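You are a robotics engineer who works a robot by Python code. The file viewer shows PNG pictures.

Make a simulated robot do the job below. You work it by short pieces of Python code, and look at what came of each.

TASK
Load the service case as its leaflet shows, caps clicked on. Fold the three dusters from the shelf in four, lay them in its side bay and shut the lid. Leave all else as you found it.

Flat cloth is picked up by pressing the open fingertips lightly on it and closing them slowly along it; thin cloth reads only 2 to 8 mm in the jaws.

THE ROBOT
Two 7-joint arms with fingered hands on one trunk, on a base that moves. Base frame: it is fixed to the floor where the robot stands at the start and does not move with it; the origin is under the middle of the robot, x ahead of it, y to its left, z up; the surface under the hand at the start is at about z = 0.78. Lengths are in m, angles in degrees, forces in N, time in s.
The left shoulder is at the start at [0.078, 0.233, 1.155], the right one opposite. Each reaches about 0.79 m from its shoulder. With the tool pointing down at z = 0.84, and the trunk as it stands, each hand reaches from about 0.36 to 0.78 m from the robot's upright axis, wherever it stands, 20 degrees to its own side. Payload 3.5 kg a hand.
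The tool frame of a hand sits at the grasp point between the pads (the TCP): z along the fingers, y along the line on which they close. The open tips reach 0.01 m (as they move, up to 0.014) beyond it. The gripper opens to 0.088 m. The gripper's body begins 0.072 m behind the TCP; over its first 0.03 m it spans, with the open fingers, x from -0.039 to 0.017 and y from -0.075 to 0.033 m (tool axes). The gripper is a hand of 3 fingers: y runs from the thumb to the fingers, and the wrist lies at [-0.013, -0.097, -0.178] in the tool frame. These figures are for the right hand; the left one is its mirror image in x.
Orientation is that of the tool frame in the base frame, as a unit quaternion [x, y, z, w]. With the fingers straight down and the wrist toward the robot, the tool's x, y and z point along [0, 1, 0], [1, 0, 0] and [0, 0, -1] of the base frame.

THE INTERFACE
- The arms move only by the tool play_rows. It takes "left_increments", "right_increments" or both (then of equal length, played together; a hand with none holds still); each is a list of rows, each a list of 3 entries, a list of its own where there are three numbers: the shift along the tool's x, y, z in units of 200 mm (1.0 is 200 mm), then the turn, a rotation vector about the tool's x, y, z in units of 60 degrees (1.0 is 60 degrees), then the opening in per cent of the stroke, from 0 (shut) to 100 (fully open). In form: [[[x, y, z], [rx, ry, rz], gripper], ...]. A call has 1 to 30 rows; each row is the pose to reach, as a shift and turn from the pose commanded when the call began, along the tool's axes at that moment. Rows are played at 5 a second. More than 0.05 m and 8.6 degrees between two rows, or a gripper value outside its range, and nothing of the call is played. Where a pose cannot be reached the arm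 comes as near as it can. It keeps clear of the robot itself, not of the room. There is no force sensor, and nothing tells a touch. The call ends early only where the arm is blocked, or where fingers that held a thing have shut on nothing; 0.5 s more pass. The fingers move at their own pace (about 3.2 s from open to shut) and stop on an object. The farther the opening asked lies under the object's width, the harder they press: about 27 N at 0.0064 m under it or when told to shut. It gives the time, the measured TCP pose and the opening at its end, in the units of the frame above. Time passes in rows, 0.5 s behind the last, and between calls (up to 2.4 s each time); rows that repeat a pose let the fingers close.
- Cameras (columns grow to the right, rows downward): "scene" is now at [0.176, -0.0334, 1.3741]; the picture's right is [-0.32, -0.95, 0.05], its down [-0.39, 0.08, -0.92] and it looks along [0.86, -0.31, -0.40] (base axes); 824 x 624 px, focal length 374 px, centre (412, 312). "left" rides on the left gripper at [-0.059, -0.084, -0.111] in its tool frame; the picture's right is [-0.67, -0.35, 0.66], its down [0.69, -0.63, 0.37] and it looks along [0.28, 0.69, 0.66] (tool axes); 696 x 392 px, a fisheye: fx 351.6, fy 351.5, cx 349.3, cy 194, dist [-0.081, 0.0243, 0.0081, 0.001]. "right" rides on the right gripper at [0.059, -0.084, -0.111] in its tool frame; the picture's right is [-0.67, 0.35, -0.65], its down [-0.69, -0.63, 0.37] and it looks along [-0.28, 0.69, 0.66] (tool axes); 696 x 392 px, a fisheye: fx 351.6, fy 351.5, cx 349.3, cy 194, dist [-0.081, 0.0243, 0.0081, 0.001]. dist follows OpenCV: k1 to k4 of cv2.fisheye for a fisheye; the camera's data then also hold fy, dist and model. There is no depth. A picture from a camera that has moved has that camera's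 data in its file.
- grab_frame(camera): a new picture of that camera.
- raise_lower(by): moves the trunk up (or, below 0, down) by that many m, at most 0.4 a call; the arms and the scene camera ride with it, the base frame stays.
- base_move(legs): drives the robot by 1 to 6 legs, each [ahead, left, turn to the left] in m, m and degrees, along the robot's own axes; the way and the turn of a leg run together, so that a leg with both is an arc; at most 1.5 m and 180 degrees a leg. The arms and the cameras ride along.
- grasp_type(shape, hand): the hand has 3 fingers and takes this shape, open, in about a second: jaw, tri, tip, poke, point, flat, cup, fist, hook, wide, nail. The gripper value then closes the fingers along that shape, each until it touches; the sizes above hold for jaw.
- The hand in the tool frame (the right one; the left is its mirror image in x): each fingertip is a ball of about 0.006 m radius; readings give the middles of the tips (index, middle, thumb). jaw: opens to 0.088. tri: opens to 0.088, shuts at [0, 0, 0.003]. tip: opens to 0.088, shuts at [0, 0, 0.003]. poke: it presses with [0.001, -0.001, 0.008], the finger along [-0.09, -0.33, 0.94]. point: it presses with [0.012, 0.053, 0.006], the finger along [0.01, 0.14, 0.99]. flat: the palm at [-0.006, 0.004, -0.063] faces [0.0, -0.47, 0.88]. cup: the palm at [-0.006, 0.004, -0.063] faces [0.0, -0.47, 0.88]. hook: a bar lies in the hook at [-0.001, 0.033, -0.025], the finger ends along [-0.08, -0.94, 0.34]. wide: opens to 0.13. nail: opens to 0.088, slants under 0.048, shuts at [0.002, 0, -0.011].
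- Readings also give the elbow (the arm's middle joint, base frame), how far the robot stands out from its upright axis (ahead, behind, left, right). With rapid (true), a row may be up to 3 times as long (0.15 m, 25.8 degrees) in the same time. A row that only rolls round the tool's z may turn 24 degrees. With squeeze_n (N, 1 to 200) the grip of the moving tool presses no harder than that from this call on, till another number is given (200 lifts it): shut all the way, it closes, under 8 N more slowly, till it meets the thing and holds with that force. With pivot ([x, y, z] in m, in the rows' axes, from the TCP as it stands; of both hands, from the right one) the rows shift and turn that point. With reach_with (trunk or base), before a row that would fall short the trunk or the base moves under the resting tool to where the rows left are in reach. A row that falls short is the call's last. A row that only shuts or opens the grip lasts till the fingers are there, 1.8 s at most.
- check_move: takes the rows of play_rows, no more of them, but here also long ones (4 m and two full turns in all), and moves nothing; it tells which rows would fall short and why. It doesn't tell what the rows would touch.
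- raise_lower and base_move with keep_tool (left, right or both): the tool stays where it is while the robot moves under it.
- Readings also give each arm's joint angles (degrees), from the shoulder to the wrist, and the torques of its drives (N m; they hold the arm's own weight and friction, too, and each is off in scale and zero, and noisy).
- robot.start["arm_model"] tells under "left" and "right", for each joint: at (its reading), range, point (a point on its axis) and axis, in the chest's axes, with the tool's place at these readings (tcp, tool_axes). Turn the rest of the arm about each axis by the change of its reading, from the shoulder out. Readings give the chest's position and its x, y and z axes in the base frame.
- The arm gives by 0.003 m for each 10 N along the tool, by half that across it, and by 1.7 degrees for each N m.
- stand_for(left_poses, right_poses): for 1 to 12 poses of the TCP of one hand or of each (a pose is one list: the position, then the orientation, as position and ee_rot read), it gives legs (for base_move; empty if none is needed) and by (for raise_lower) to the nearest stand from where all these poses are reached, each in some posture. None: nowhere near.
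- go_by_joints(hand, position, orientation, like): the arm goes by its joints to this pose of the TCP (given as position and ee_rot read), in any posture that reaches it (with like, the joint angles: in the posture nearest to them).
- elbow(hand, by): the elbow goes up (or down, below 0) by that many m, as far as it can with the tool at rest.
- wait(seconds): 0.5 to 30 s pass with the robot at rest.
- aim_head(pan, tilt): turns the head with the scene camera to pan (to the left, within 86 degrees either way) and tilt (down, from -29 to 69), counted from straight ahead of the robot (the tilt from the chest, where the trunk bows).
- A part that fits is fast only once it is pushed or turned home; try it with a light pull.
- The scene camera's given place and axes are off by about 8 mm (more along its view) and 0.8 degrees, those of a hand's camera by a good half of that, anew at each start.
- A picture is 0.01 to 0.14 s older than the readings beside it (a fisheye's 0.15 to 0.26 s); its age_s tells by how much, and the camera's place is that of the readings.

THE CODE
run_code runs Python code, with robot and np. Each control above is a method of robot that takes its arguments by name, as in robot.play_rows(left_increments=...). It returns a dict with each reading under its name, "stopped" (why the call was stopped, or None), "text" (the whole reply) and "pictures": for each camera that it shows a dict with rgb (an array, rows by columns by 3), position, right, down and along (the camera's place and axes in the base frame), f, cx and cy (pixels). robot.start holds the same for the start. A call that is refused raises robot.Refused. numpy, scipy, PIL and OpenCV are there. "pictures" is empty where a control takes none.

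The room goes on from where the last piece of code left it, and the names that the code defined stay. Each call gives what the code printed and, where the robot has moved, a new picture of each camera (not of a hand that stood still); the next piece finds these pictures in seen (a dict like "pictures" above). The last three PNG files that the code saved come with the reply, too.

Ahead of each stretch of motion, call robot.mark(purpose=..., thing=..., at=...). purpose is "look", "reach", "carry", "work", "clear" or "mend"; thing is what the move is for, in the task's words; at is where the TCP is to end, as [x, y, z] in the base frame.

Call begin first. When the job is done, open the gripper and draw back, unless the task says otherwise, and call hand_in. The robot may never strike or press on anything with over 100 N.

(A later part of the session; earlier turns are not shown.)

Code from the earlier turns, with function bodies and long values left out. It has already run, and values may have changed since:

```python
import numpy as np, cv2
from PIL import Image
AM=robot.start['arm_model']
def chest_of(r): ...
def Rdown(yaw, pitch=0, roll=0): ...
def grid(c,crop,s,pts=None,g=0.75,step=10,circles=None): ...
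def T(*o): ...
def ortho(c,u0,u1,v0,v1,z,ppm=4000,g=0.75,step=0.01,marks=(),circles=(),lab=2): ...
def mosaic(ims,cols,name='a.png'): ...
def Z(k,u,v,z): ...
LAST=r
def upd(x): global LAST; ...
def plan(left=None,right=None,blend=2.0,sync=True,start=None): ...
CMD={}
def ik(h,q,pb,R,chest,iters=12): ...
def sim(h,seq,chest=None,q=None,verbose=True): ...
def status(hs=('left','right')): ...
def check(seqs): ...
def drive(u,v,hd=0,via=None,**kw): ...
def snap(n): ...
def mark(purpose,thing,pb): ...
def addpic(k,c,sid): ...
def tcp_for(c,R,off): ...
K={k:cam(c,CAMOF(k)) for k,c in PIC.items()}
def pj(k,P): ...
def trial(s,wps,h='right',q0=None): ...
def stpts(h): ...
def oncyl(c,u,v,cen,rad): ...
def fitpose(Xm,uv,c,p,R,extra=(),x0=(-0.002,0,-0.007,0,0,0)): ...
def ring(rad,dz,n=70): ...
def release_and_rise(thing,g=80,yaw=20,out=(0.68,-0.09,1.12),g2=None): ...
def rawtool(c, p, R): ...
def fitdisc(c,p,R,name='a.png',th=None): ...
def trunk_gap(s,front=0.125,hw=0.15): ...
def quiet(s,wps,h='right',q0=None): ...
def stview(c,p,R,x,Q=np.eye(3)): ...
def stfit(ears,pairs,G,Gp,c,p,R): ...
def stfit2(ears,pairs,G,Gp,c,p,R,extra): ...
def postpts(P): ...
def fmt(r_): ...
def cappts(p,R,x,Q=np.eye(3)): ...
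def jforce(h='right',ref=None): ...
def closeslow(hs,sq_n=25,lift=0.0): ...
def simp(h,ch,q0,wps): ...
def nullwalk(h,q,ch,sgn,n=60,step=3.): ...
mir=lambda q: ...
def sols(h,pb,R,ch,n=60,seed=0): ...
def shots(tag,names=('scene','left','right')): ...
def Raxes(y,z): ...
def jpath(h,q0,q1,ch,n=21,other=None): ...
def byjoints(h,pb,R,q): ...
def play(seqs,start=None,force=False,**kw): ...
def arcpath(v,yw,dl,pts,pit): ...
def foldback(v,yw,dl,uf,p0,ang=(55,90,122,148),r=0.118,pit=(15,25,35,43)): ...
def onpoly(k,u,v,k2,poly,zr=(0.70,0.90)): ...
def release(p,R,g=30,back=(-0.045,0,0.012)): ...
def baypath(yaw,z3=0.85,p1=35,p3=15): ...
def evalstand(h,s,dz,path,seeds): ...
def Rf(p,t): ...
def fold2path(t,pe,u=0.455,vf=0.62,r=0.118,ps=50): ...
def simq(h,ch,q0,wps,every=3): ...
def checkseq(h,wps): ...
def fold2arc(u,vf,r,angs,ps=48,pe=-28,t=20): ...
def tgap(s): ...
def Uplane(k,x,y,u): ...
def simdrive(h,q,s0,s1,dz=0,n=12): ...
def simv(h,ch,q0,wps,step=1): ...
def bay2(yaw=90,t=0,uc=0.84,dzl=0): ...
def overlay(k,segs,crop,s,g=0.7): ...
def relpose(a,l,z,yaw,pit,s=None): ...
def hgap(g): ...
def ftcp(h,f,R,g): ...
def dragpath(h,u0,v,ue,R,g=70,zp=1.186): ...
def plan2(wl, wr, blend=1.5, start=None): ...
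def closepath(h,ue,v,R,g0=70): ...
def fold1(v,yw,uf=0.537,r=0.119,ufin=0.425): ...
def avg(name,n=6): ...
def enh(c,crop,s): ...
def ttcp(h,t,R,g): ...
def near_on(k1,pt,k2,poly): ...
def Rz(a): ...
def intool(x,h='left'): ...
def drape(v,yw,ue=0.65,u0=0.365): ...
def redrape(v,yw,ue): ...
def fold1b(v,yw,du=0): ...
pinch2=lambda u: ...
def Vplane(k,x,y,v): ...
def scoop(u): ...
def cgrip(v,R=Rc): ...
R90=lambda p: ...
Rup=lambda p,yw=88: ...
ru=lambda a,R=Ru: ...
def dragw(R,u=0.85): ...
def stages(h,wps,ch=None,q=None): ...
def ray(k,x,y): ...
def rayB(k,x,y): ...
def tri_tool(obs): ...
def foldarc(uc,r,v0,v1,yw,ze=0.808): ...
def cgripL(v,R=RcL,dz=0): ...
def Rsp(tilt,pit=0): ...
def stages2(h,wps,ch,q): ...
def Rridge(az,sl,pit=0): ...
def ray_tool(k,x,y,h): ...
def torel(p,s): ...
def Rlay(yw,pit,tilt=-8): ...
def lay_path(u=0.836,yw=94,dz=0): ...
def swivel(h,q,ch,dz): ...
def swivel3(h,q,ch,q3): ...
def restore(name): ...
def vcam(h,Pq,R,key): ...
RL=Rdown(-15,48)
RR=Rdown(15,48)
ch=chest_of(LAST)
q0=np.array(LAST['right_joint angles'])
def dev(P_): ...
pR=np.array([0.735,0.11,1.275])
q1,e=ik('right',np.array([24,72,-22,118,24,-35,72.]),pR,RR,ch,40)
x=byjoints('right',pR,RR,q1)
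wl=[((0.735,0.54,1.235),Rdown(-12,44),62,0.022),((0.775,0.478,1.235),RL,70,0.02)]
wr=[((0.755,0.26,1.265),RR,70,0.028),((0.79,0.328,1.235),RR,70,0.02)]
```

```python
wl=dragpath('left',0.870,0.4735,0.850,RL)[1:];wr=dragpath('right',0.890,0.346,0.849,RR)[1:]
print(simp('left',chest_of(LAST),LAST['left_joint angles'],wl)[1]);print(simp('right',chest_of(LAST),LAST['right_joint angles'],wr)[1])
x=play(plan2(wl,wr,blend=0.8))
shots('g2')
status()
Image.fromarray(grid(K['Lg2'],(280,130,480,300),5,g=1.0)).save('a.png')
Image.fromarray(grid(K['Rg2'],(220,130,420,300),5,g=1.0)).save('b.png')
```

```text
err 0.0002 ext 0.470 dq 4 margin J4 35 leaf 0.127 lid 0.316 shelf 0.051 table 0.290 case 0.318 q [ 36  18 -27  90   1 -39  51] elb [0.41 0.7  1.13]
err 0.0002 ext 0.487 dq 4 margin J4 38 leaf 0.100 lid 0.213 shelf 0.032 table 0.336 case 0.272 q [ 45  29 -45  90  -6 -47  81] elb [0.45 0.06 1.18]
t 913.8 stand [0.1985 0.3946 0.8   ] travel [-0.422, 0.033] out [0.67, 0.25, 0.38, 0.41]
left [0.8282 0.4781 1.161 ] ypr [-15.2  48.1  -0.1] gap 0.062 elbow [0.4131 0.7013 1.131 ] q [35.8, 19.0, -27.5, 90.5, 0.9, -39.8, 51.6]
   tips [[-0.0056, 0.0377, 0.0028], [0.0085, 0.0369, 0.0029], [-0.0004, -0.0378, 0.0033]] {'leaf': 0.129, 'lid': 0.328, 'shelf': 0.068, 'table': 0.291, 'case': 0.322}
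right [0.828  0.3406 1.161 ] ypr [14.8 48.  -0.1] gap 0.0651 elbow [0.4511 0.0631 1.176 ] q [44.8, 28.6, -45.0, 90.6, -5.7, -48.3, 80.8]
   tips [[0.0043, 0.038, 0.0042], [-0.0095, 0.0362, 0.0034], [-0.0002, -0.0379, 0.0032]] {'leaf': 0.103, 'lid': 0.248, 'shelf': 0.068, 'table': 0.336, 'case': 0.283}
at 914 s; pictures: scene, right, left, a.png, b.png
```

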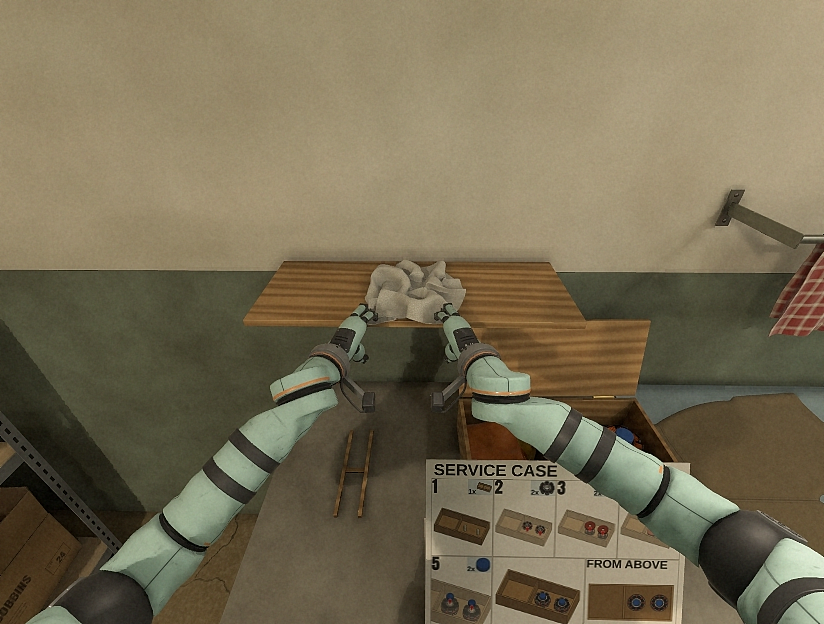

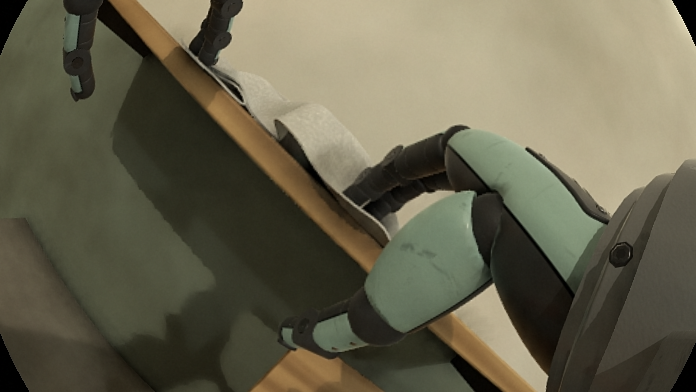

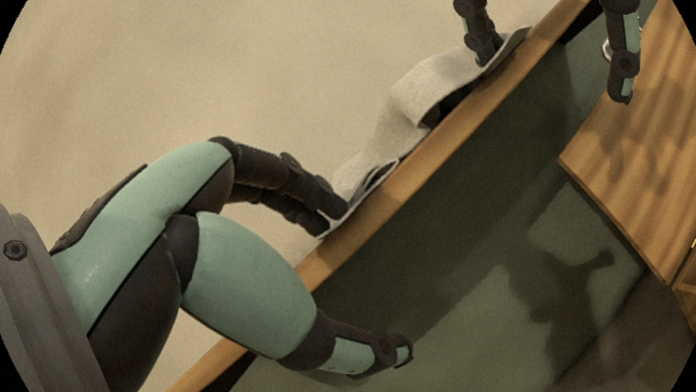

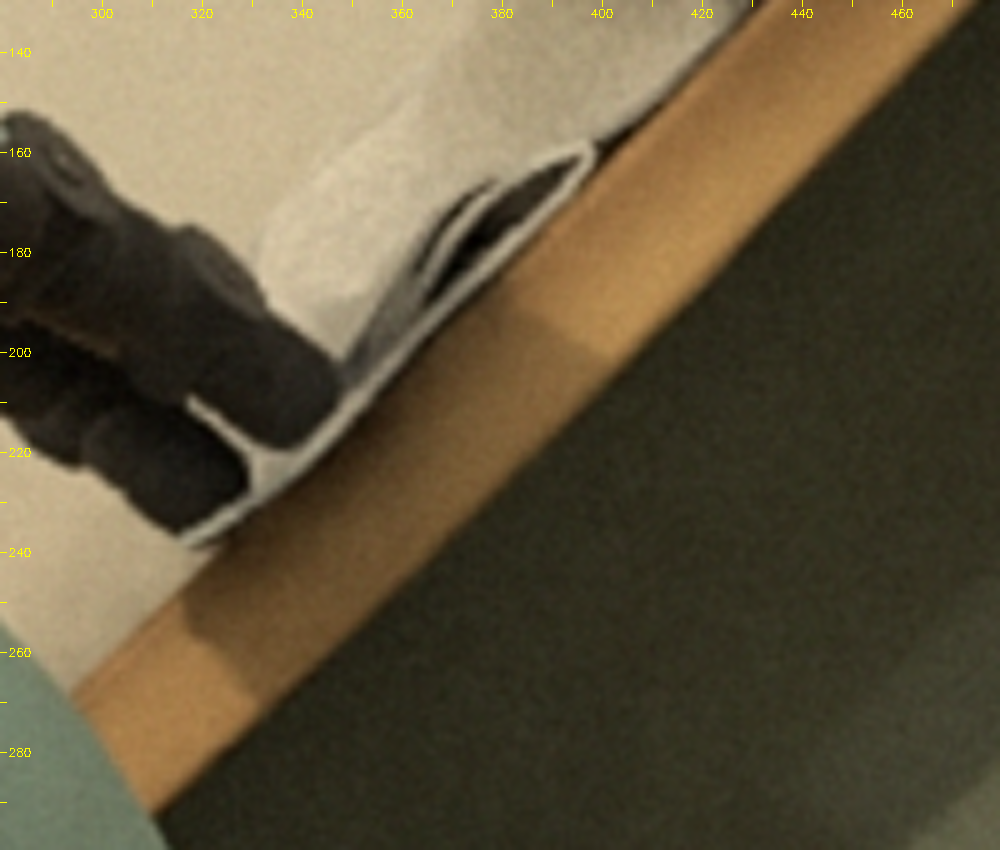

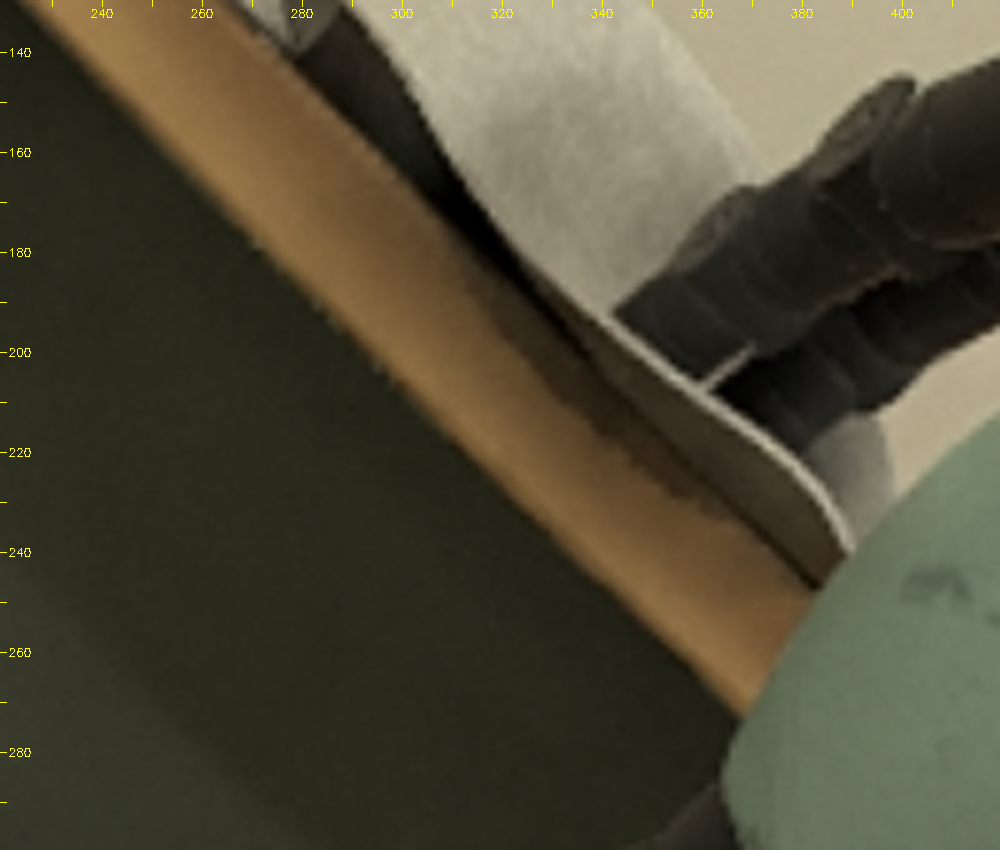

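```python
print('FL',T(('Lg2',315,238),('Rg2',181,44)))
CMDs=dict(CMD)
wl=closepath('left',0.850,0.4735,RL);wr=closepath('right',0.849,0.346,RR)
x=play(plan(left=wl,right=wr,start=CMDs,blend=0.6),start=CMDs)
wl=[((0.83,0.487,1.225),None,0,0.012)];wr=[((0.83,0.328,1.225),None,0,0.012)]
mark('carry','gray duster',(0.74,0.29,1.40))
x=play(plan2(wl,wr))
shots('g3')
status()
```

```text
FL (array([0.8474, 0.4837, 1.1821]), array([0.001, 0.001]))
t 919.2 stand [0.1985 0.3946 0.8   ] travel [-0.422, 0.033] out [0.65, 0.25, 0.39, 0.43]
left [0.8301 0.4871 1.2245] ypr [-15.3  47.9  -0.1] gap 0.0 elbow [0.435  0.7154 1.157 ] q [41.1, 22.7, -25.6, 95.9, 12.9, -49.6, 50.1]
   tips [[-0.0062, -0.0003, 0.0029], [0.0097, -0.0013, 0.0039], [0.001, -0.0025, 0.0025]] {'leaf': 0.189, 'lid': 0.355, 'shelf': 0.097, 'table': 0.316, 'case': 0.381}
right [0.8303 0.3283 1.2252] ypr [14.8 47.9  0. ] gap 0.0 elbow [0.4668 0.0455 1.21  ] q [50.4, 33.7, -43.2, 96.3, 8.0, -54.7, 76.9]
   tips [[0.0056, -0.0026, 0.0021], [-0.0082, -0.003, 0.0025], [-0.0024, -0.0037, 0.0018]] {'leaf': 0.167, 'lid': 0.274, 'shelf': 0.097, 'table': 0.37, 'case': 0.344}
at 919 s; pictures: scene, right, left
```

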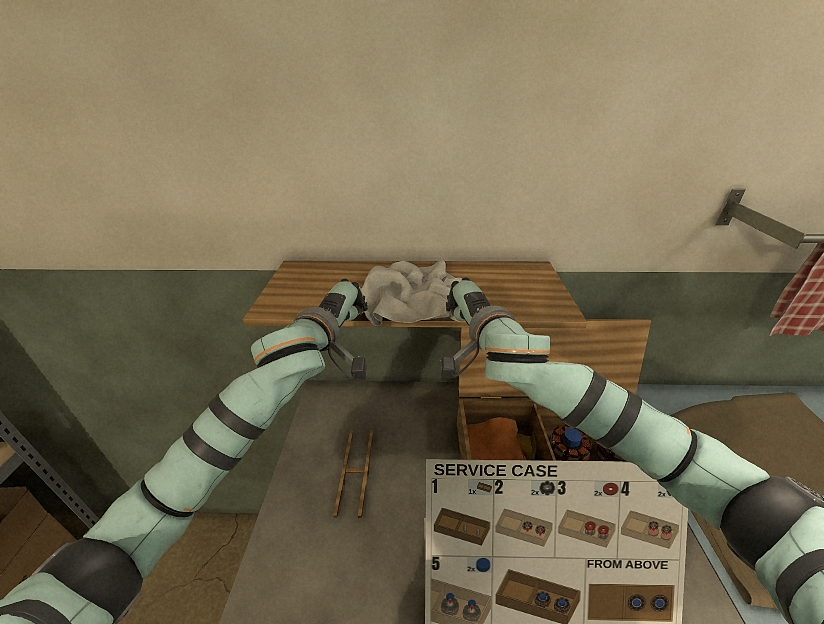

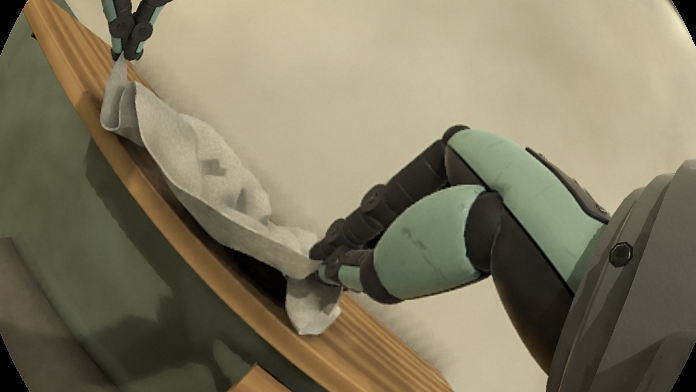

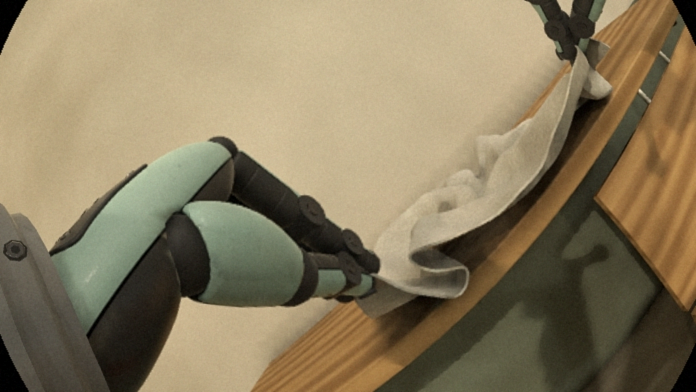

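```python
mosaic([grid(K['Lg3'],(310,220,420,330),5,g=0.8),grid(K['Rg3'],(270,220,380,340),5,g=0.8)],2,'a.png')
wl=[((0.825,0.512,1.27),Rdown(-12,44),0,0.012),((0.815,0.52,1.36),Rdown(-8,38),0,0.016)]
wr=[((0.825,0.302,1.27),Rdown(12,44),0,0.012),((0.815,0.297,1.36),Rdown(8,38),0,0.016)]
stages('left',wl);stages('right',wr)
x=play(plan2(wl,wr))
shots('g4')
status()
```

```text
[0.825 0.512 1.27 ] err 0.0002 ext 0.435 dq 3 margin J4 45 leaf 0.191 lid 0.357 shelf 0.098 table 0.317 case 0.384 q [ 46  25 -22  99  24 -64  51] elb [0.45 0.72 1.18]
[0.815 0.52  1.36 ] err 0.0001 ext 0.425 dq 4 margin J4 44 leaf 0.248 lid 0.392 shelf 0.137 table 0.343 case 0.439 q [ 58  24 -16  99  40 -89  55] elb [0.49 0.7  1.24]
[0.825 0.302 1.27 ] err 0.0002 ext 0.434 dq 3 margin J4 44 leaf 0.169 lid 0.275 shelf 0.099 table 0.371 case 0.347 q [ 55  38 -40 100  23 -64  74] elb [0.48 0.03 1.24]
[0.815 0.297 1.36 ] err 0.0001 ext 0.423 dq 4 margin J4 43 leaf 0.203 lid 0.305 shelf 0.137 table 0.403 case 0.386 q [ 67  39 -35 100  45 -85  74] elb [0.5  0.04 1.3 ]
t 922.2 stand [0.1985 0.3946 0.8   ] travel [-0.422, 0.033] out [0.63, 0.25, 0.37, 0.43]
left [0.8143 0.5201 1.3609] ypr [-7.9 38.1  0.1] gap 0.0 elbow [0.4913 0.7034 1.237 ] q [58.3, 24.2, -15.8, 100.3, 39.6, -90.5, 55.9]
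   tips [[-0.0062, 0.0017, 0.0033], [0.0097, -0.0013, 0.0039], [0.001, -0.0025, 0.0025]] {'leaf': 0.343, 'lid': 0.456, 'shelf': 0.227, 'table': 0.397, 'case': 0.533}
right [0.8145 0.2964 1.3602] ypr [ 8.  38.3  0.1] gap 0.0 elbow [0.5014 0.0406 1.302 ] q [66.9, 39.6, -35.8, 100.9, 45.0, -85.1, 75.5]
   tips [[0.0051, -0.0013, 0.0016], [-0.0082, -0.003, 0.0025], [-0.0014, -0.0037, 0.0024]] {'leaf': 0.236, 'lid': 0.38, 'shelf': 0.226, 'table': 0.462, 'case': 0.423}
at 922 s; pictures: scene, right, left, a.png
```

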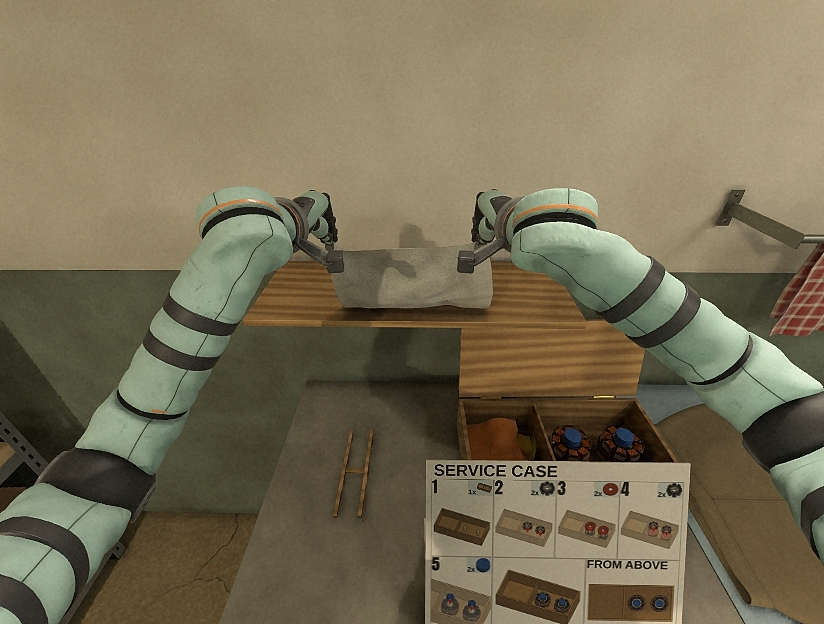

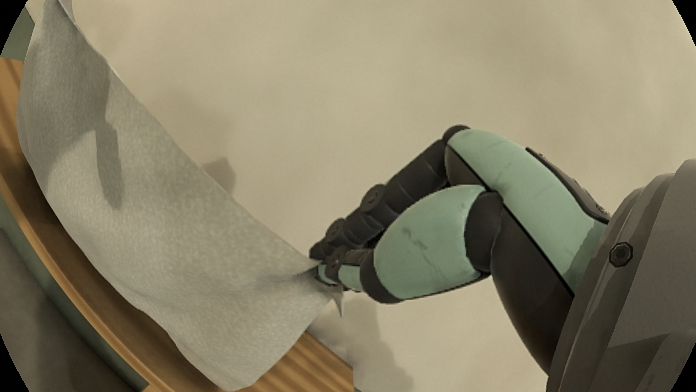

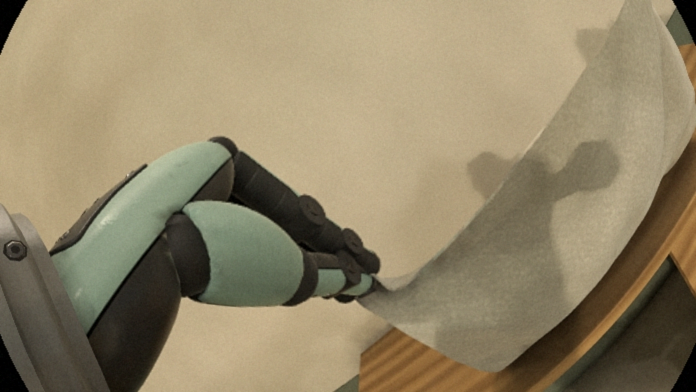

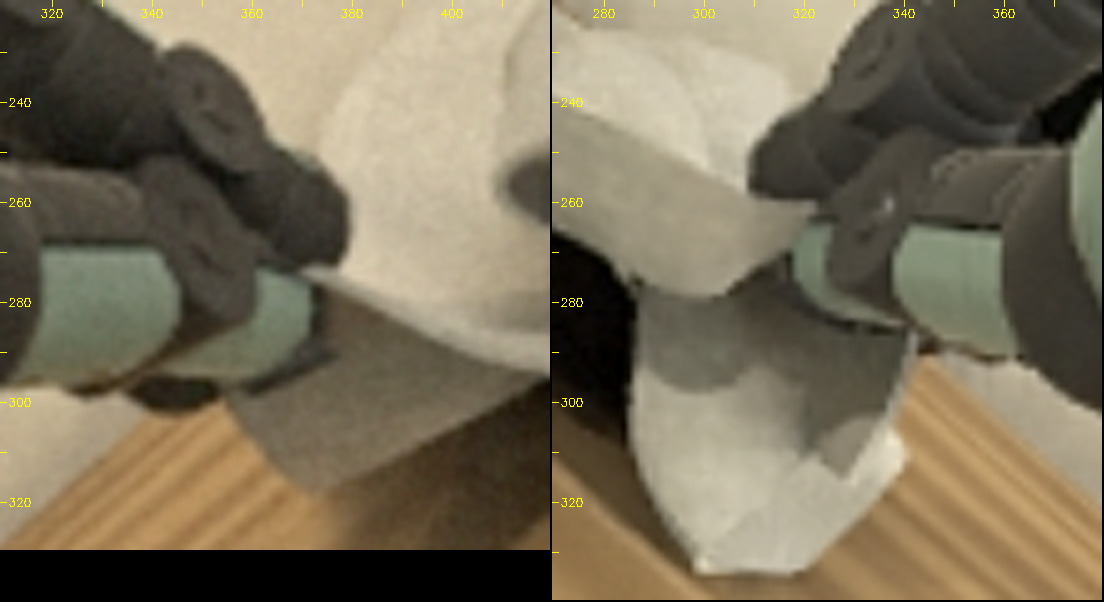

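```python
wl=[((0.77,0.514,1.39),Rdown(-6,34),0,0.014),((0.725,0.51,1.385),Rdown(-5,34),0,0.012)]
wr=[((0.77,0.288,1.39),Rdown(6,34),0,0.014),((0.725,0.283,1.385),Rdown(5,34),0,0.012)]
stages('left',wl);stages('right',wr)
x=play(plan2(wl,wr))
shots('g5')
status()
```

```text
[0.77  0.514 1.39 ] err 0.0001 ext 0.419 dq 5 margin J4 38 leaf 0.339 lid 0.458 shelf 0.230 table 0.398 case 0.532 q [  62   21  -12  106   48 -111   64] elb [0.5  0.68 1.25]
[0.725 0.51  1.385] err 0.0001 ext 0.396 dq 3 margin J4 28 leaf 0.323 lid 0.494 shelf 0.273 table 0.389 case 0.515 q [  59   18  -12  116   51 -124   71] elb [0.49 0.67 1.23]
[0.77  0.288 1.39 ] err 0.0001 ext 0.417 dq 4 margin J4 37 leaf 0.237 lid 0.383 shelf 0.229 table 0.463 case 0.424 q [  70   41  -32  107   58 -102   82] elb [0.5  0.04 1.32]
[0.725 0.283 1.385] err 0.0002 ext 0.392 dq 3 margin J4 26 leaf 0.250 lid 0.431 shelf 0.273 table 0.475 case 0.437 q [  67   43  -31  118   64 -113   91] elb [0.5  0.02 1.31]
t 925.0 stand [0.1985 0.3946 0.8   ] travel [-0.422, 0.033] out [0.55, 0.25, 0.34, 0.45]
left [0.7256 0.5097 1.3842] ypr [-5.  34.  -0.1] gap 0.0 elbow [0.4949 0.6746 1.231 ] q [58.9, 18.2, -11.9, 117.1, 52.1, -124.7, 71.8]
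   tips [[-0.0062, 0.0017, 0.0033], [0.0097, -0.0013, 0.0039], [0.0013, -0.0023, 0.0029]] {'leaf': 0.325, 'lid': 0.518, 'shelf': 0.295, 'table': 0.391, 'case': 0.517}
right [0.7254 0.2831 1.3851] ypr [ 5.  33.7 -0.3] gap 0.0 elbow [0.4967 0.0261 1.316 ] q [67.8, 43.0, -30.8, 118.4, 64.6, -114.6, 92.0]
   tips [[0.0051, -0.0013, 0.0016], [-0.0099, -0.0036, 0.0026], [-0.0014, -0.0037, 0.0024]] {'leaf': 0.25, 'lid': 0.461, 'shelf': 0.296, 'table': 0.476, 'case': 0.437}
at 926 s; pictures: scene, right, left
```

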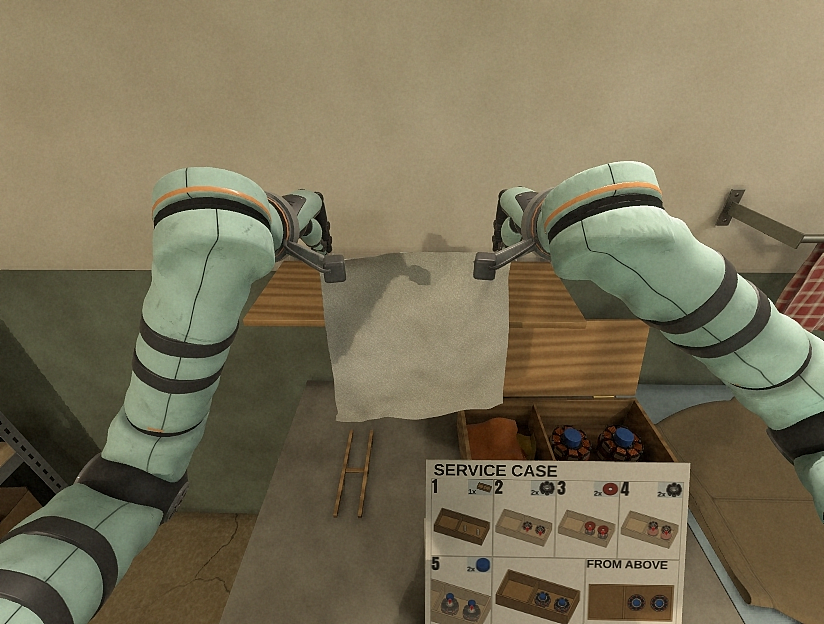

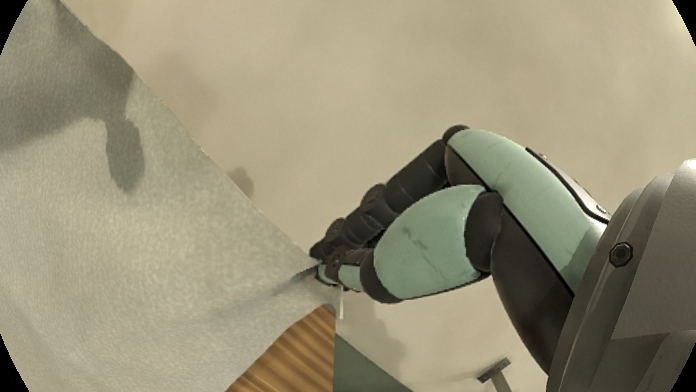

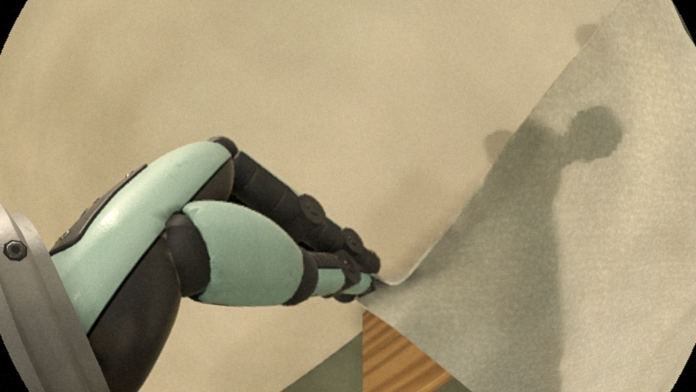

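```python
mark('carry','gray duster',(0.447,0.513,1.175))
x=drive(-0.08,0.625,0);print(x['stopped'])
x=upd(robot.raise_lower(by=-0.21));print(x['stopped'])
upd(robot.aim_head(pan=0,tilt=45))
shots('g6')
status()
Image.fromarray(grid(K['Cg6'],(270,60,560,350),3,g=0.8)).save('a.png')
```

```text
None
None
t 933.3 stand [-0.0753  0.6278 -0.1   ] travel [-0.211, 0.243] out [0.54, 0.26, 0.32, 0.45]
left [0.4541 0.7343 1.1753] ypr [-5.9 33.9 -0.1] gap 0.0 elbow [0.2373 0.7466 0.987 ] q [68.0, -12.6, 8.4, 126.4, 32.8, -137.5, 45.4]
   tips [[-0.0062, 0.0017, 0.0033], [0.0097, -0.0013, 0.0039], [0.0013, -0.0023, 0.0029]] {'leaf': 0.435, 'lid': 0.759, 'shelf': 0.435, 'table': 0.206, 'case': 0.627}
right [0.4508 0.5079 1.1762] ypr [ 4.1 33.6 -0.1] gap 0.0 elbow [0.2664 0.2502 1.105 ] q [77.1, 46.8, -27.8, 127.7, 76.2, -128.5, 103.5]
   tips [[0.0051, -0.0019, 0.002], [-0.0099, -0.0036, 0.0026], [-0.0014, -0.0037, 0.0024]] {'leaf': 0.304, 'lid': 0.642, 'shelf': 0.439, 'table': 0.293, 'case': 0.46}
at 934 s; pictures: scene, right, left, a.png
```

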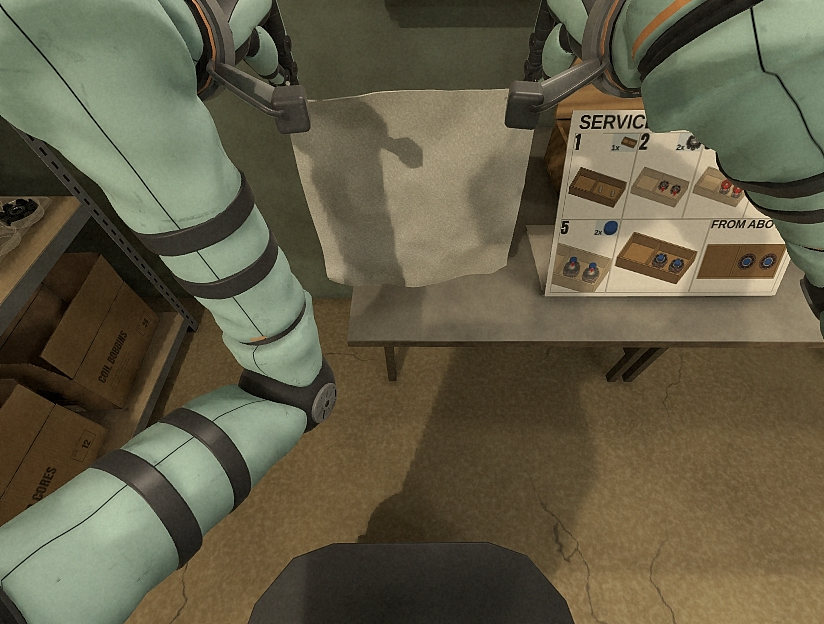

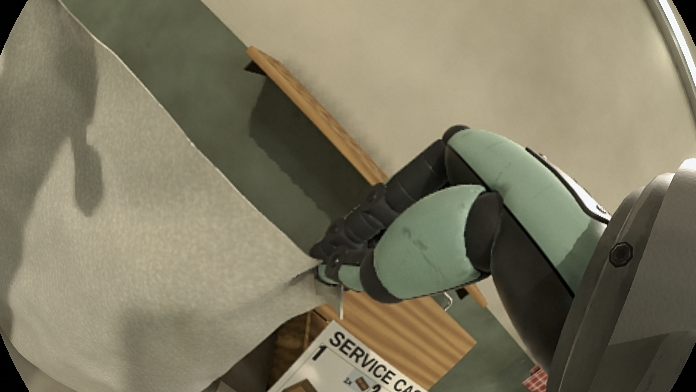

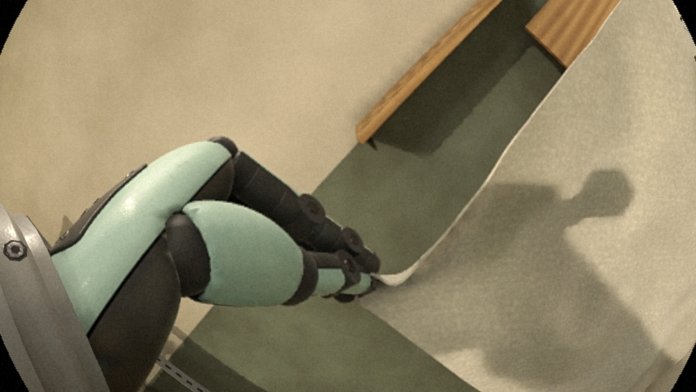

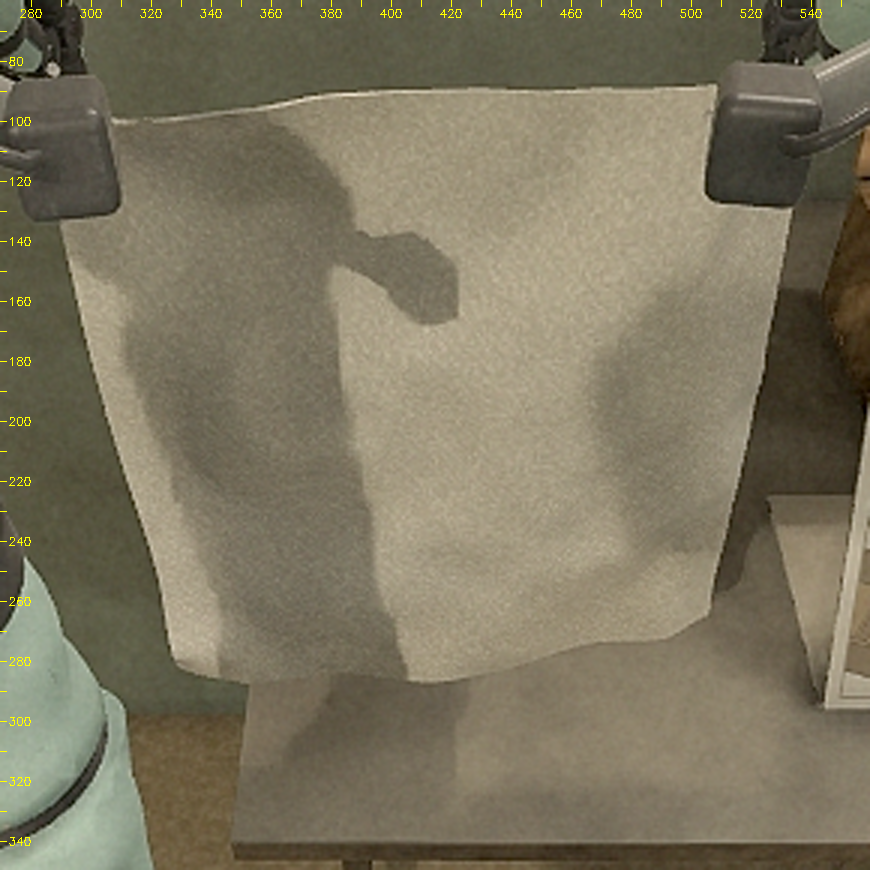

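```python
print([Z('Cg6',*pt,0.78) for pt in [(348,341),(560,341)]])
for pt in [(328,281),(410,287),(506,264),(291,135),(533,130),(420,89)]: print(pt,Uplane('Cg6',*pt,0.455),Uplane('Cg6',*pt,0.47))
print(np.array(AM['left']['range']).tolist())
wl=drape(0.722,-5,0.64,0.38);wr=drape(0.493,5,0.64,0.38)
stages('left',wl);stages('right',wr)
```

```text
[array([0.4178, 0.7327, 0.78  ]), array([0.4116, 0.371 , 0.78  ])]
(328, 281) [0.455  0.7495 0.895 ] [0.47   0.7546 0.8774]
(410, 287) [0.455  0.6252 0.8778] [0.47   0.6252 0.8595]
(506, 264) [0.455  0.4854 0.9273] [0.47   0.4798 0.9109]
(291, 135) [0.455  0.7438 1.1247] [0.47   0.7487 1.1164]
(533, 130) [0.455  0.4976 1.1266] [0.47   0.4925 1.1183]
(420, 89) [0.455  0.6129 1.1671] [0.47   0.6124 1.1605]
[[-66.0, 170.0], [-23.0, 147.0], [-147.0, 147.0], [2.0, 144.0], [-164.0, 164.0], [-164.0, 164.0], [-172.0, 172.0]]
[0.385 0.722 1.08 ] err 0.0227 ext 0.315 dq 5 margin J2 0 leaf 0.425 lid 0.759 shelf 0.437 table 0.207 case 0.626 q [  56  -23    3  134   39 -164   59] elb [0.18 0.71 0.95]
[0.38  0.722 1.   ] err 0.0001 ext 0.284 dq 4 margin J2 0 leaf 0.428 lid 0.744 shelf 0.473 table 0.214 case 0.601 q [  38   -9  -15  136   36 -146   64] elb [0.14 0.79 0.88]
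[0.453 0.722 0.984] err 0.0001 ext 0.336 dq 4 margin J4 9 leaf 0.386 lid 0.686 shelf 0.419 table 0.213 case 0.554 q [  43    2  -11  122   39 -127   62] elb [0.18 0.84 0.89]
[0.52  0.722 0.958] err 0.0001 ext 0.401 dq 4 margin J4 23 leaf 0.340 lid 0.631 shelf 0.361 table 0.206 case 0.510 q [  48    9  -13  106   36 -110   58] elb [0.21 0.87 0.91]
[0.58  0.722 0.907] err 0.0001 ext 0.470 dq 4 margin J2 32 leaf 0.300 lid 0.578 shelf 0.321 table 0.175 case 0.460 q [ 53  12 -15  85  33 -92  53] elb [0.23 0.88 0.94]
[0.62  0.722 0.848] err 0.0001 ext 0.524 dq 4 margin J2 35 leaf 0.278 lid 0.543 shelf 0.318 table 0.117 case 0.426 q [ 57  12 -19  66  29 -74  47] elb [0.24 0.87 0.95]
[0.64  0.722 0.84 ] err 0.0002 ext 0.537 dq 3 margin J2 35 leaf 0.274 lid 0.534 shelf 0.317 table 0.106 case 0.418 q [ 59  13 -21  60  25 -64  46] elb [0.25 0.87 0.96]
[0.385 0.493 1.08 ] err 0.0001 ext 0.309 dq 4 margin J4 7 leaf 0.304 lid 0.643 shelf 0.440 table 0.291 case 0.460 q [  70   54  -32  137   96 -135  119] elb [0.24 0.21 1.09]
[0.38  0.493 1.   ] err 0.0001 ext 0.267 dq 4 margin J4 3 leaf 0.279 lid 0.629 shelf 0.475 table 0.244 case 0.455 q [  55   49  -35  141   76 -129  111] elb [0.21 0.21 1.02]
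[0.453 0.493 0.984] err 0.0001 ext 0.323 dq 4 margin J4 4 leaf 0.212 lid 0.559 shelf 0.419 table 0.233 case 0.390 q [  55   46  -34  125   63 -112   93] elb [0.22 0.23 1.01]
[0.52  0.493 0.958] err 0.0001 ext 0.391 dq 3 margin J4 20 leaf 0.149 lid 0.491 shelf 0.360 table 0.223 case 0.328 q [ 58  42 -37 108  55 -97  81] elb [0.23 0.25 1.  ]
[0.58  0.493 0.907] err 0.0001 ext 0.462 dq 4 margin J4 37 leaf 0.091 lid 0.422 shelf 0.321 table 0.175 case 0.264 q [ 61  37 -40  88  50 -81  69] elb [0.25 0.27 1.  ]
[0.62  0.493 0.848] err 0.0002 ext 0.517 dq 4 margin J2 54 leaf 0.067 lid 0.374 shelf 0.318 table 0.117 case 0.219 q [ 63  31 -44  69  46 -66  60] elb [0.26 0.31 1.  ]
[0.64  0.493 0.84 ] err 0.0002 ext 0.530 dq 3 margin J2 52 leaf 0.061 lid 0.361 shelf 0.316 table 0.106 case 0.208 q [ 64  29 -45  63  40 -58  58] elb [0.26 0.32 1.  ]
at 934 s; pictures: none, as the robot has not moved
```

```python
def drape2(v,yw,ue,u0=0.382):
    w=drape(v,yw,ue,u0)
    w[0]=((u0+0.002,v,1.09),Rdown(yw,34),0,0.02);w[1]=((u0,v,1.0),Rdown(yw,28),0,0.016);w[2]=(w[2][0],Rdown(yw,20),0,0.016)
    return w
wl=drape2(0.724,-5,0.645);wr=drape2(0.496,5,0.645)
stages('left',wl);print(simp('right',chest_of(LAST),LAST['right_joint angles'],wr)[1])
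sq=plan2(wl,wr,blend=3);check(sq)
```

```text
[0.384 0.724 1.09 ] err 0.0001 ext 0.313 dq 4 margin J4 1 leaf 0.435 lid 0.760 shelf 0.438 table 0.200 case 0.628 q [  44  -13  -11  143   24 -133   48] elb [0.16 0.76 0.9 ]
[0.382 0.724 1.   ] err 0.0001 ext 0.251 dq 3 margin J4 1 leaf 0.436 lid 0.755 shelf 0.498 table 0.213 case 0.610 q [  29   -4  -19  141   21 -120   51] elb [0.11 0.82 0.85]
[0.453 0.724 0.984] err 0.0001 ext 0.328 dq 4 margin J4 4 leaf 0.389 lid 0.691 shelf 0.425 table 0.218 case 0.558 q [  39   -4   -9  124   28 -119   50] elb [0.16 0.82 0.88]
[0.52  0.724 0.958] err 0.0001 ext 0.401 dq 4 margin J2 19 leaf 0.342 lid 0.633 shelf 0.361 table 0.197 case 0.512 q [  47    0   -5  106   29 -109   48] elb [0.19 0.83 0.9 ]
[0.58  0.724 0.907] err 0.0001 ext 0.470 dq 4 margin J2 23 leaf 0.302 lid 0.579 shelf 0.321 table 0.175 case 0.461 q [ 52   5  -7  86  27 -92  45] elb [0.22 0.85 0.92]
[0.62  0.724 0.848] err 0.0001 ext 0.524 dq 4 margin J2 28 leaf 0.280 lid 0.545 shelf 0.318 table 0.117 case 0.428 q [ 56   7 -10  66  24 -75  41] elb [0.24 0.85 0.94]
[0.645 0.724 0.84 ] err 0.0002 ext 0.541 dq 3 margin J2 30 leaf 0.275 lid 0.533 shelf 0.313 table 0.106 case 0.417 q [ 58   8 -12  58  20 -64  40] elb [0.24 0.85 0.95]
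err 0.0203 ext 0.535 dq 4 margin J4 0 leaf 0.064 lid 0.358 shelf 0.313 table 0.106 case 0.208 q [ 66  29 -49  61  41 -56  60] elb [0.27 0.32 1.01]
right hand would fall short: row 6, 7, 8, 9, 10 (row 6: joint 4 at its end (1 is at the shoulder); short by 0.005 m and 0.0 degrees; another posture of the arm reaches the last pose; with reach_with the robot looks for a place from which the rows are in reach)
left fingertips at the last pose, as now bent (base frame): [[0.71, 0.657, 0.837], [0.711, 0.673, 0.836], [0.708, 0.664, 0.836]]
right fingertips at the last pose, as now bent (base frame): [[0.687, 0.441, 0.838], [0.685, 0.427, 0.837], [0.685, 0.435, 0.837]]
at 934 s; pictures: scene
```

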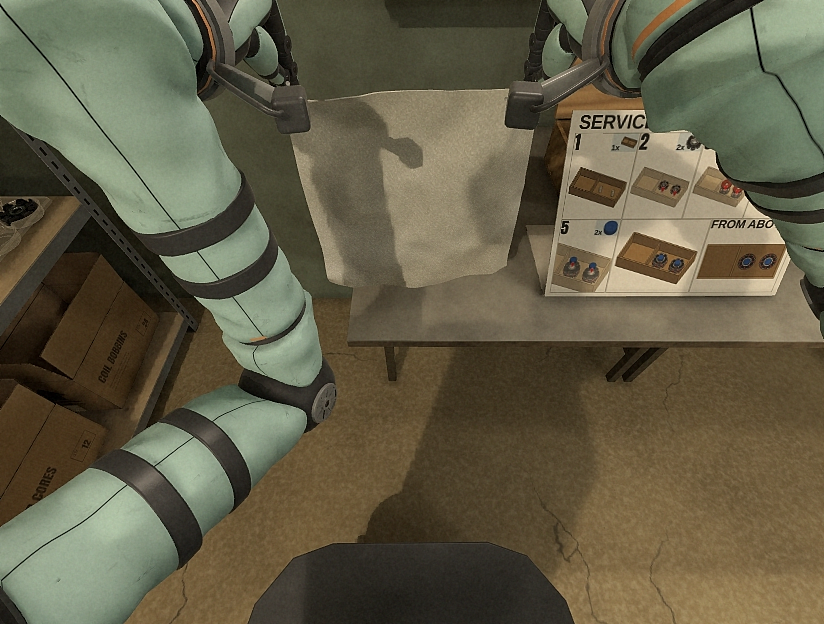

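```python
def drape2(v,yw,ue,u0,p0,p1):
    w=drape(v,yw,ue,u0)
    w[0]=((u0+0.002,v,1.085),Rdown(yw,p0),0,0.02);w[1]=((u0,v,1.0),Rdown(yw,p1),0,0.016);w[2]=(w[2][0],Rdown(yw,17),0,0.016)
    return w
wl=drape2(0.726,-5,0.645,0.383,25,21);wr=drape2(0.498,5,0.645,0.383,19,17)
print(simp('left',chest_of(LAST),LAST['left_joint angles'],wl)[1]);print(simp('right',chest_of(LAST),LAST['right_joint angles'],wr)[1])
sq=plan2(wl,wr,blend=3);check(sq)
```

```text
err 0.0001 ext 0.540 dq 4 margin J2 1 leaf 0.277 lid 0.534 shelf 0.313 table 0.106 case 0.419 q [ 58   8 -11  58  20 -64  39] elb [0.24 0.85 0.95]
err 0.0001 ext 0.536 dq 4 margin J4 4 leaf 0.066 lid 0.359 shelf 0.313 table 0.106 case 0.210 q [ 65  28 -46  61  40 -57  58] elb [0.26 0.32 1.  ]
every row is in reach
left fingertips at the last pose, as now bent (base frame): [[0.71, 0.659, 0.837], [0.711, 0.675, 0.836], [0.708, 0.666, 0.836]]
right fingertips at the last pose, as now bent (base frame): [[0.687, 0.443, 0.838], [0.685, 0.429, 0.837], [0.685, 0.437, 0.837]]
at 934 s; pictures: scene
```

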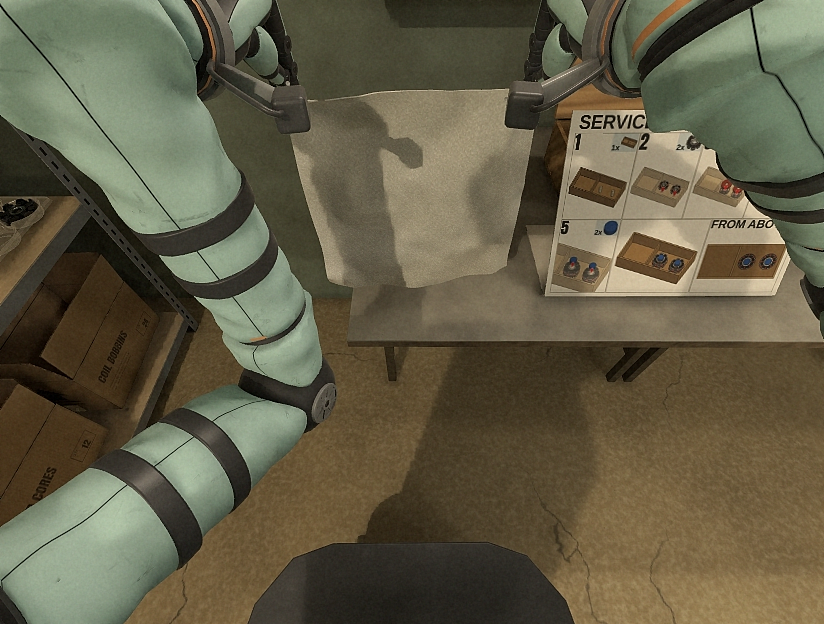

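```python
mark('work','gray duster',(0.645,0.498,0.84))
play(plan2(wl[:1],wr[:1],blend=3),force=True)
shots('g7')
status()
Image.fromarray(grid(K['Cg7'],(270,170,560,420),3,g=0.8)).save('a.png')
```

```text
t 937.3 stand [-0.0753  0.6278 -0.1   ] travel [-0.211, 0.243] out [0.48, 0.26, 0.31, 0.48]
left [0.3854 0.7259 1.0839] ypr [-4.9 25.2 -0.2] gap 0.0 elbow [0.1938 0.7727 0.92  ] q [51.2, -10.2, -7.8, 139.4, 50.3, -161.0, 73.0]
   tips [[-0.0061, -0.0007, 0.0029], [0.0097, -0.0013, 0.0039], [0.0013, -0.0023, 0.0029]] {'leaf': 0.46, 'lid': 0.776, 'shelf': 0.49, 'table': 0.196, 'case': 0.64}
right [0.3849 0.4993 1.0847] ypr [ 4.9 19.1 -0.1] gap 0.0 elbow [0.2452 0.2181 1.095 ] q [72.0, 53.2, -33.2, 139.1, 94.6, -136.2, 121.6]
   tips [[0.0051, -0.0016, 0.0021], [-0.0089, -0.0031, 0.003], [-0.0021, -0.0037, 0.002]] {'leaf': 0.318, 'lid': 0.66, 'shelf': 0.483, 'table': 0.293, 'case': 0.476}
at 938 s; pictures: scene, right, left, a.png
```

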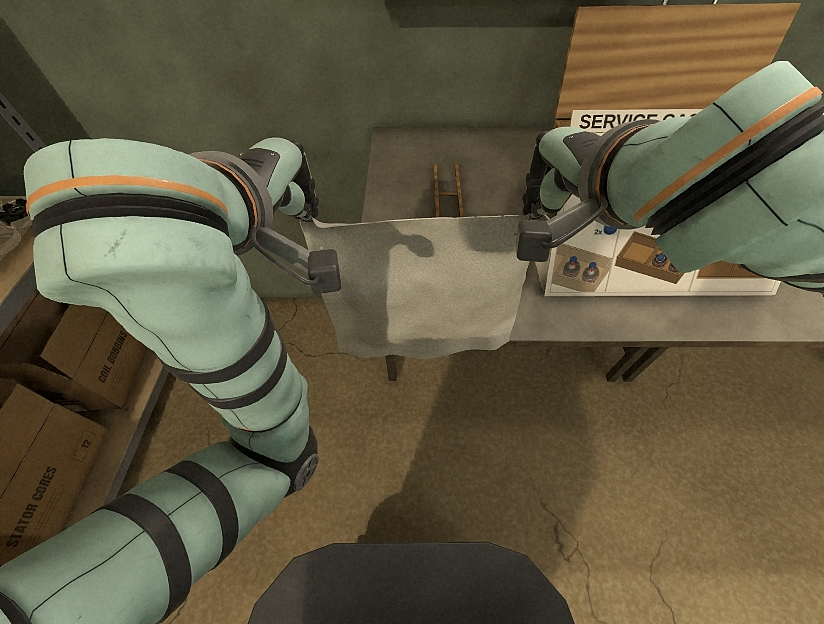

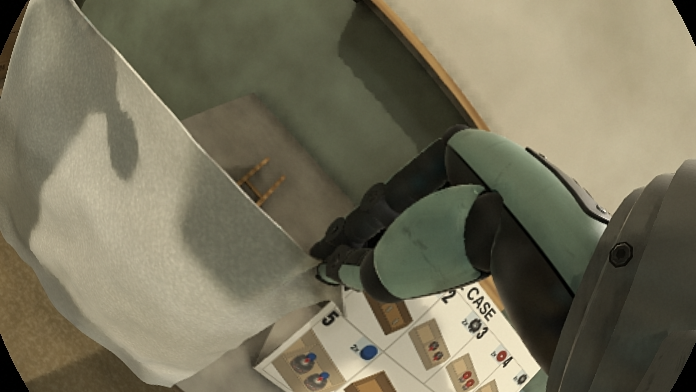

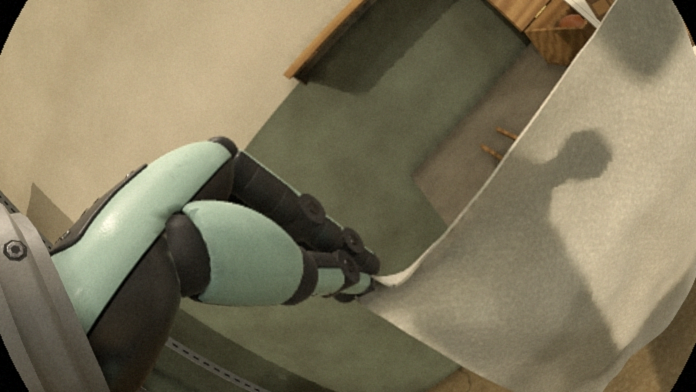

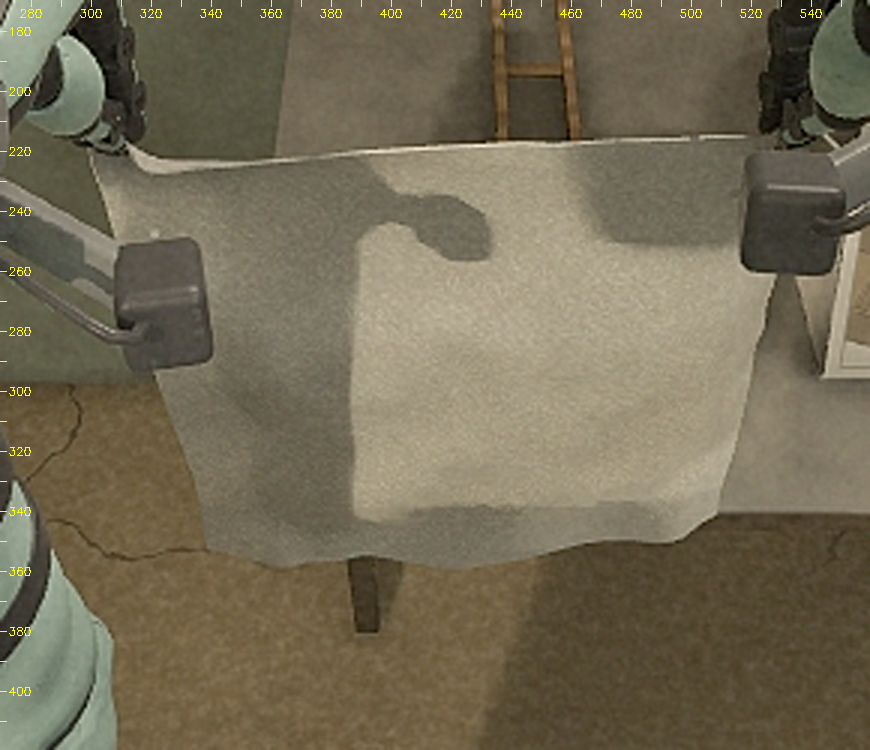

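```python
p,e=T(('Cg7',509,341),('Rg7',172,385));print(p,e)
assert p[0]<0.408
play(plan2(wl[1:],wr[1:],blend=3),force=True)
shots('g8')
status()
Image.fromarray(ortho(K['Cg8'],0.34,0.70,0.40,0.80,0.782,ppm=2500,g=0.9)).save('a.png')
```

```text
[0.404  0.4618 0.7941] [0.0003 0.0003]
t 945.6 stand [-0.0753  0.6278 -0.1   ] travel [-0.211, 0.243] out [0.75, 0.26, 0.34, 0.38]
left [0.6448 0.7273 0.8397] ypr [-5.2 14.   0.5] gap 0.0 elbow [0.2559 0.8949 0.974 ] q [61.3, 18.6, -31.2, 61.0, 30.6, -63.2, 52.9]
   tips [[-0.0061, -0.0007, 0.0029], [0.0097, -0.0013, 0.0039], [0.0013, -0.0023, 0.0029]] {'leaf': 0.279, 'lid': 0.537, 'shelf': 0.314, 'table': 0.109, 'case': 0.422}
right [0.6451 0.4978 0.8403] ypr [ 5.1 14.1  0. ] gap 0.0 elbow [0.261 0.321 1.   ] q [64.7, 28.4, -45.0, 62.9, 39.6, -58.1, 58.8]
   tips [[0.0046, -0.0009, 0.0018], [-0.0089, -0.0031, 0.003], [-0.0023, -0.0041, 0.0015]] {'leaf': 0.066, 'lid': 0.361, 'shelf': 0.312, 'table': 0.11, 'case': 0.212}
at 946 s; pictures: scene, right, left, a.png
```

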